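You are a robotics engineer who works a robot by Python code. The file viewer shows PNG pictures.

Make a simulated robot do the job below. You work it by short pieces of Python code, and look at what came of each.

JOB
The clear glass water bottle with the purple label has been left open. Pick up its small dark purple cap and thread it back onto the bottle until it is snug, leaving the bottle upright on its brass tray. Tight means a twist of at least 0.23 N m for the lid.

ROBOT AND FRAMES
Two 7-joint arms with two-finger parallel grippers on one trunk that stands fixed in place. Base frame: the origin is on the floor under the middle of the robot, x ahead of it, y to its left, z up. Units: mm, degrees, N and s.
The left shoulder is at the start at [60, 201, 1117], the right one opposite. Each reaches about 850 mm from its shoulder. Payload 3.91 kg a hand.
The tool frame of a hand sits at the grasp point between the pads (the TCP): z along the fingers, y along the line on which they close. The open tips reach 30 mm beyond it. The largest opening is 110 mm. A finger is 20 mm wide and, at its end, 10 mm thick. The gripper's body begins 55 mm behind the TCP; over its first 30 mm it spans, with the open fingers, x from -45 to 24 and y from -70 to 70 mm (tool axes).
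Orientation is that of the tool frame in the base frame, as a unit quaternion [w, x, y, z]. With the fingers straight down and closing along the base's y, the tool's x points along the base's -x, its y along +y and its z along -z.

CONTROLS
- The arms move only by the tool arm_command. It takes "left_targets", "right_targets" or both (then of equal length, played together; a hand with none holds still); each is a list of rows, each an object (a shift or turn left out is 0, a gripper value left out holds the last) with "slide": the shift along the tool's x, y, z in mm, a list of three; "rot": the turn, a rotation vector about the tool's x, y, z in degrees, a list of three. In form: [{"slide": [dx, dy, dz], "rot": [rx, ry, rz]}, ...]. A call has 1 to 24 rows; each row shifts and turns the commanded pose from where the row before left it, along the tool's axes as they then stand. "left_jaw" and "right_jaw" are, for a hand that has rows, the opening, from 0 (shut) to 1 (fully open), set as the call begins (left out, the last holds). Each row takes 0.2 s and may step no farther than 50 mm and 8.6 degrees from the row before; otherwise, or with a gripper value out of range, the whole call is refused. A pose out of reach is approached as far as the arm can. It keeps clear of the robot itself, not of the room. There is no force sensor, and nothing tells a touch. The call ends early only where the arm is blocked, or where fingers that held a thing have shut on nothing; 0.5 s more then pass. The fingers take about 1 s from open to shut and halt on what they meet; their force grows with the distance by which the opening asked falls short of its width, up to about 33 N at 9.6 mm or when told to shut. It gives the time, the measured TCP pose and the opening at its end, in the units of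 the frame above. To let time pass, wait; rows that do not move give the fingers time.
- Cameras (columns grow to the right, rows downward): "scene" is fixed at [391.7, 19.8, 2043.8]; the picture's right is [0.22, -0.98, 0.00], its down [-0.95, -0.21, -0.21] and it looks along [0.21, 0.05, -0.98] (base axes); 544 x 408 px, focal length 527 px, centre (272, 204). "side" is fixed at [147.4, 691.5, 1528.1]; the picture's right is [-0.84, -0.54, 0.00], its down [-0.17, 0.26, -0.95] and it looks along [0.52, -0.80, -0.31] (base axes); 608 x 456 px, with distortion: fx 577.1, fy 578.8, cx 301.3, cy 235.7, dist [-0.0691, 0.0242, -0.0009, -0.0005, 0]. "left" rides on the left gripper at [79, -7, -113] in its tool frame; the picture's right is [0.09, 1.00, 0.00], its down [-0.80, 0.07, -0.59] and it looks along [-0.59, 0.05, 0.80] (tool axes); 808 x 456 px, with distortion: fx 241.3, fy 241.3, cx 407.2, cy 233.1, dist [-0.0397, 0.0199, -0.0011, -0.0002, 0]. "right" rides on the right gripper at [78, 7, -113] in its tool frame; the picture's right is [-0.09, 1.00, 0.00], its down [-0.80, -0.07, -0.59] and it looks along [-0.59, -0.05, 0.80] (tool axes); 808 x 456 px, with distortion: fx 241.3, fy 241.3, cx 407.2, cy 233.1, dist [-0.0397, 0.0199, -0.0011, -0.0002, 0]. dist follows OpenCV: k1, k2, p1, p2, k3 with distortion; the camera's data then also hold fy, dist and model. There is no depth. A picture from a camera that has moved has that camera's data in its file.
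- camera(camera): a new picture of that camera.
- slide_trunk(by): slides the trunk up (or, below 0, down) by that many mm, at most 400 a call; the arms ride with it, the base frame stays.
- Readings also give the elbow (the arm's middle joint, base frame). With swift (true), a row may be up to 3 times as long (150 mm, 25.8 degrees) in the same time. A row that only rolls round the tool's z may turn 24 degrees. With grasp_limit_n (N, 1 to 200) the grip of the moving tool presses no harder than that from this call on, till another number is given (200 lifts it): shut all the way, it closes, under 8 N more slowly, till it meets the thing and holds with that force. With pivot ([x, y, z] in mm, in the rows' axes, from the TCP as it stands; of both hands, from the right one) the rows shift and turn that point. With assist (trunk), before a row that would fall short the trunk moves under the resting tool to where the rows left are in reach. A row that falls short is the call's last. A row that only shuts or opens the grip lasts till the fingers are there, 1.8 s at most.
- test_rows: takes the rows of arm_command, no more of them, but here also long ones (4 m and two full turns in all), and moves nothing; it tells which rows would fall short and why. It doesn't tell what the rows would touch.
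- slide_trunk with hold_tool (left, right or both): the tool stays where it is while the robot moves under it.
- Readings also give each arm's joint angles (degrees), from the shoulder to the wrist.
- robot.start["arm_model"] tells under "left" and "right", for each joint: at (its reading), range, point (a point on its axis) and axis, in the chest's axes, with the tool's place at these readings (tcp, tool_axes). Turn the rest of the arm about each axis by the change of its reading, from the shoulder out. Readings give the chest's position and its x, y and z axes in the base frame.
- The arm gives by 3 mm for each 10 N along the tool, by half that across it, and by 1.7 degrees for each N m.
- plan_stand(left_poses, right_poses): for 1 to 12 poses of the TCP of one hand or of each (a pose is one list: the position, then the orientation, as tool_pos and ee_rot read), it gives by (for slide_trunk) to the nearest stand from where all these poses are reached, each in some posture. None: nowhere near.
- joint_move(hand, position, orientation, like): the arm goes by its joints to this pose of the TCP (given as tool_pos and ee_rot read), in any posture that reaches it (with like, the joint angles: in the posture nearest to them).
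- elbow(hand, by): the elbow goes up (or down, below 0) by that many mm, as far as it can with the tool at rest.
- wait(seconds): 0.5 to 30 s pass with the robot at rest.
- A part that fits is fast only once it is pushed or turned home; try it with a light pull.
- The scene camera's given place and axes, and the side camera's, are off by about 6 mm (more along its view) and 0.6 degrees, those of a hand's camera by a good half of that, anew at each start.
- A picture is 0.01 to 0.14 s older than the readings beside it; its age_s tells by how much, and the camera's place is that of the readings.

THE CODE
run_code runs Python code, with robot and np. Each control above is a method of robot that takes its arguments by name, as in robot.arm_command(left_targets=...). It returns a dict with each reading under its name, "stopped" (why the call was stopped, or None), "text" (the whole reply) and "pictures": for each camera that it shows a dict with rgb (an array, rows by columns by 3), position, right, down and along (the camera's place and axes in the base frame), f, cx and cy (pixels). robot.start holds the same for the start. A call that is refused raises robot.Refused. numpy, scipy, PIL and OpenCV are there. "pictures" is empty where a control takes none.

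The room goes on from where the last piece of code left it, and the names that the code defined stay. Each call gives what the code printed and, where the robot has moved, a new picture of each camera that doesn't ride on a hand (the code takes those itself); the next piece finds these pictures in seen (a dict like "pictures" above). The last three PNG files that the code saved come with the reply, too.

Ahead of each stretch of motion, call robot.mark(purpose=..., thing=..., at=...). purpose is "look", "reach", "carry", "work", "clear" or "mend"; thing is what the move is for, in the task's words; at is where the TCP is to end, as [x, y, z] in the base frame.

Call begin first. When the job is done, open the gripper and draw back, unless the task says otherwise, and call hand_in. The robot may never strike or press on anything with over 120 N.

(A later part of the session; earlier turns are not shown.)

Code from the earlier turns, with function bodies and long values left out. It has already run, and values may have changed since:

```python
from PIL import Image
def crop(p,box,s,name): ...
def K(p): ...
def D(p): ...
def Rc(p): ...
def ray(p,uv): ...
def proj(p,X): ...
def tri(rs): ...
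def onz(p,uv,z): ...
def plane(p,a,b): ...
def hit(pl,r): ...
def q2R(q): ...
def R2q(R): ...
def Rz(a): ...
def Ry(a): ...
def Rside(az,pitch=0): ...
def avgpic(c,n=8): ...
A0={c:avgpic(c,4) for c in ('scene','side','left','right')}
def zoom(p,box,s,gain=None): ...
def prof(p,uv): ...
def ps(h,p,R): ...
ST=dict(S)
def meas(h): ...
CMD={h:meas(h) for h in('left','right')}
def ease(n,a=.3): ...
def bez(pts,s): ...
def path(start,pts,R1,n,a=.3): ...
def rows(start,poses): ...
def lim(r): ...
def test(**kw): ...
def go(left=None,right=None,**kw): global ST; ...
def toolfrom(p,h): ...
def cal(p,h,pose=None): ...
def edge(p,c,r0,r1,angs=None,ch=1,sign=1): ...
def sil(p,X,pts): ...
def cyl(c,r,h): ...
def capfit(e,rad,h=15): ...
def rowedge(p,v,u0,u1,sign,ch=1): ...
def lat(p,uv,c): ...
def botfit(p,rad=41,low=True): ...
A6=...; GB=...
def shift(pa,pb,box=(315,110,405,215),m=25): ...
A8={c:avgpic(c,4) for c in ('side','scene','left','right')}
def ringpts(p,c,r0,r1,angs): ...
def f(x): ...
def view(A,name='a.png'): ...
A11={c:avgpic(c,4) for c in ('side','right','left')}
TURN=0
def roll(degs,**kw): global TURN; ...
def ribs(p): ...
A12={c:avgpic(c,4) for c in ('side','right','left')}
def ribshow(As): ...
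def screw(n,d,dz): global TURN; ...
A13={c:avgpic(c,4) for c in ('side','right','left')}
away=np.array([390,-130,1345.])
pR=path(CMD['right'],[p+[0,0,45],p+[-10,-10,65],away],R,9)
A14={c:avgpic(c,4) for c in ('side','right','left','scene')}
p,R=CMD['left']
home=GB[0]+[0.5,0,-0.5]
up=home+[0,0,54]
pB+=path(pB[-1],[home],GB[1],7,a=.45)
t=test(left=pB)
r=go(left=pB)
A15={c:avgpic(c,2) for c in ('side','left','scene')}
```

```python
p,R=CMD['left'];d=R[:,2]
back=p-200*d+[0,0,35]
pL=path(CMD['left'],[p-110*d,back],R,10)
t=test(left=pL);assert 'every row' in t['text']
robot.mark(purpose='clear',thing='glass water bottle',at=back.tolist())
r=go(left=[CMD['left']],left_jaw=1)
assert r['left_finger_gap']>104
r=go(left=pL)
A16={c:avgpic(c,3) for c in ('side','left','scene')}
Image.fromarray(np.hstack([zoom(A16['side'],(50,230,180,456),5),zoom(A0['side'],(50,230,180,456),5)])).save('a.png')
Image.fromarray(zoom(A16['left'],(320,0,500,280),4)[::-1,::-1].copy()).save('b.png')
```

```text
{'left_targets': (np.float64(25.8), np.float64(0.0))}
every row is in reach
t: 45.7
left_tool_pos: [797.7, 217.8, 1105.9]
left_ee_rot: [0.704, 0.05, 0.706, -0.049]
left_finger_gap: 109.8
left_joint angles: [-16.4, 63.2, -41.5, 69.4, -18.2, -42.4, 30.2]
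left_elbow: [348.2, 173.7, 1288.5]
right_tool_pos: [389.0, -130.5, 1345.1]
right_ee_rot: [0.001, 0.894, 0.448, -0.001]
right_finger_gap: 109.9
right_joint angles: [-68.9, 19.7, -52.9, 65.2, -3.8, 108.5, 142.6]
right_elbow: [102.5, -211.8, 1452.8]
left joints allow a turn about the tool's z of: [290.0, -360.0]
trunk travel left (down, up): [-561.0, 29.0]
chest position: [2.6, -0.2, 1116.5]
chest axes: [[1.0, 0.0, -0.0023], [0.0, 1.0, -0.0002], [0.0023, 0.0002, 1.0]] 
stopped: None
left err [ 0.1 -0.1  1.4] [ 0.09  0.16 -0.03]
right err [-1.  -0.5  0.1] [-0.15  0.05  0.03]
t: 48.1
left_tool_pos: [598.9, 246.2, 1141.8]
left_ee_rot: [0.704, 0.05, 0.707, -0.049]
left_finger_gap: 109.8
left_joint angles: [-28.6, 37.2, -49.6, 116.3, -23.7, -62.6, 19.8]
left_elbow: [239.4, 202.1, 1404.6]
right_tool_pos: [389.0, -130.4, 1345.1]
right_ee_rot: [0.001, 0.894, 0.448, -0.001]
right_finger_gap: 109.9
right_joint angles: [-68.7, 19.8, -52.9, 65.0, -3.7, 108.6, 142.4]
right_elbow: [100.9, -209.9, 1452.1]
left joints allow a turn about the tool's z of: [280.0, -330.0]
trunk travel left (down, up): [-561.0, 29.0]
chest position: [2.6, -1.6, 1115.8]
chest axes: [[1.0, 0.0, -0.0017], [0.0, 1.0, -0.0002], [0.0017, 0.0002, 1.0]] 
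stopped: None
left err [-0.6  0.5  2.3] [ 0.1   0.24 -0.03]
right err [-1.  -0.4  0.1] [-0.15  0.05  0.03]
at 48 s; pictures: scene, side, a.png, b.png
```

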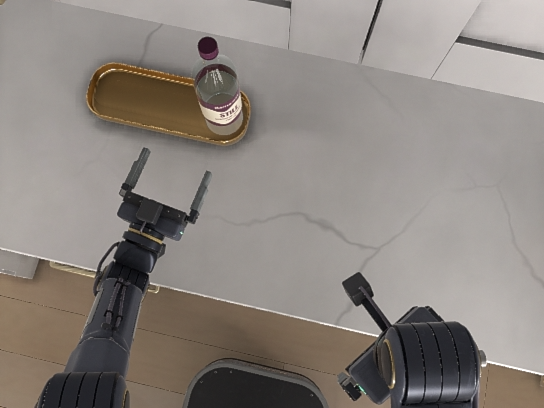

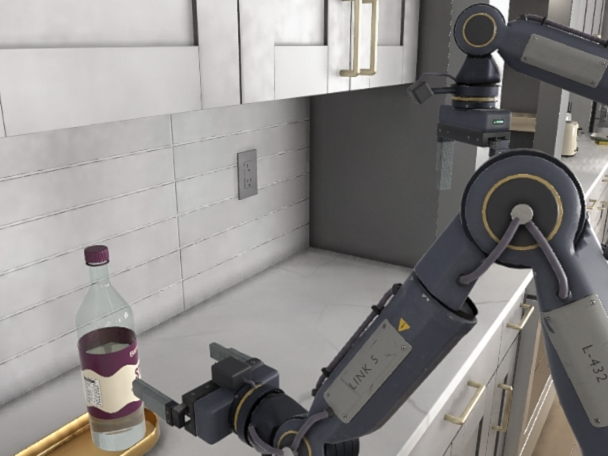

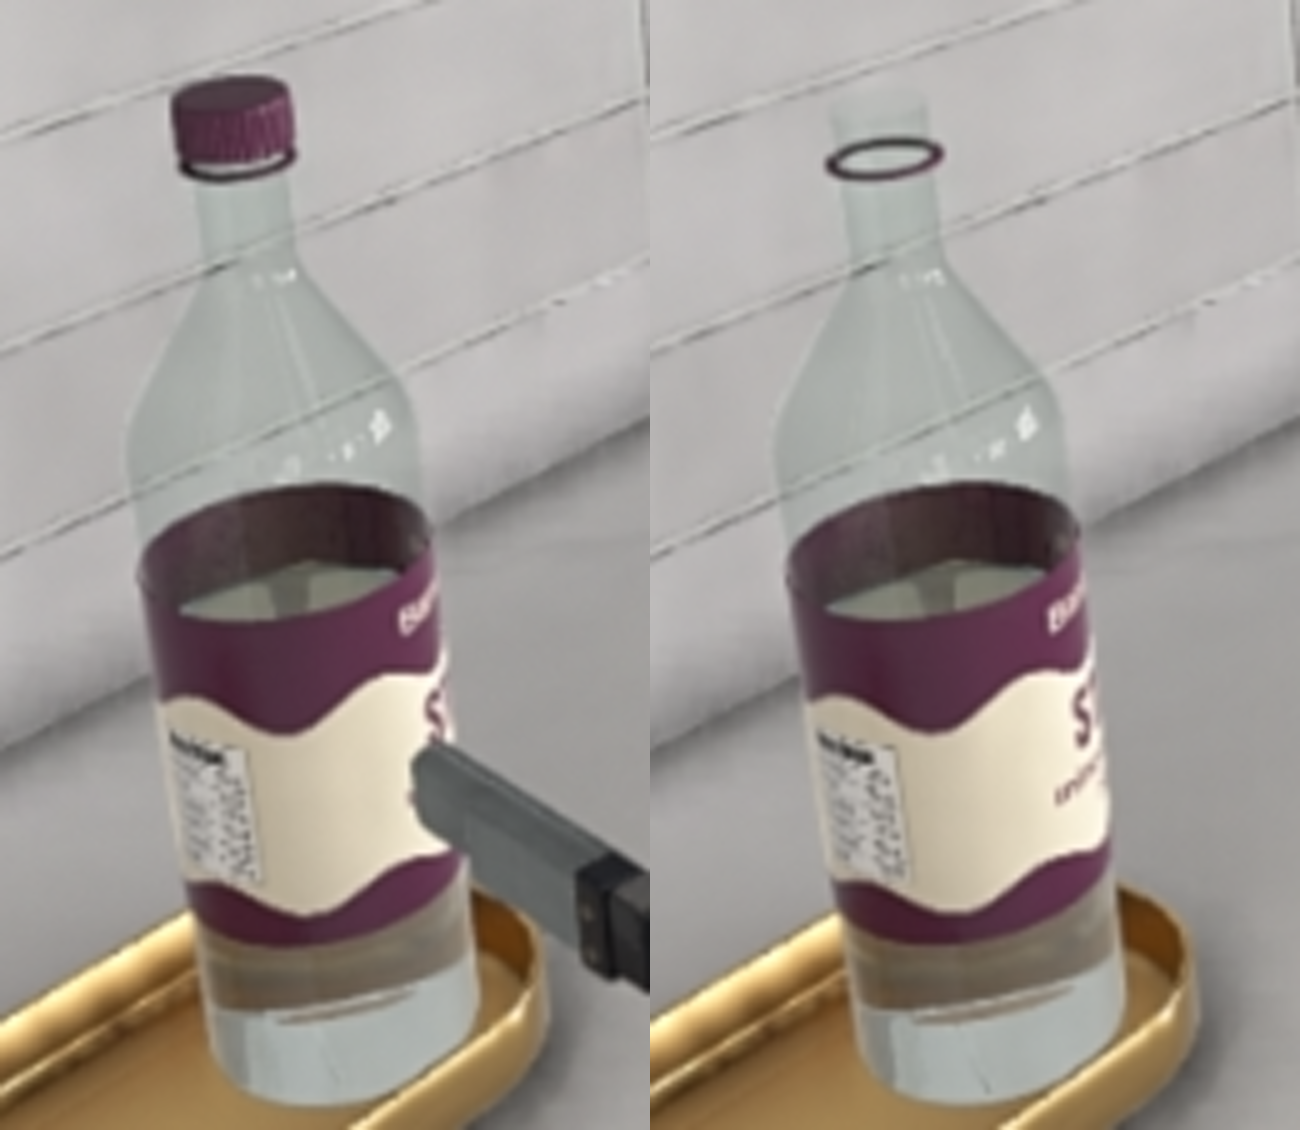

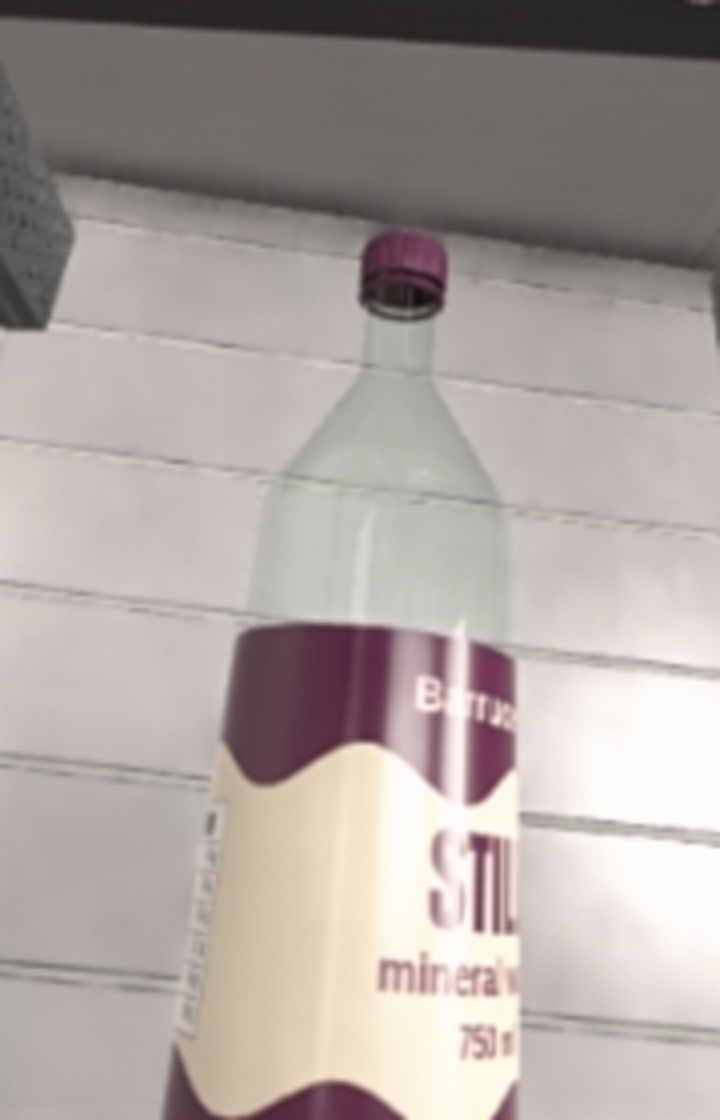

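Request:
hand_in()

```text
Handed in.
```

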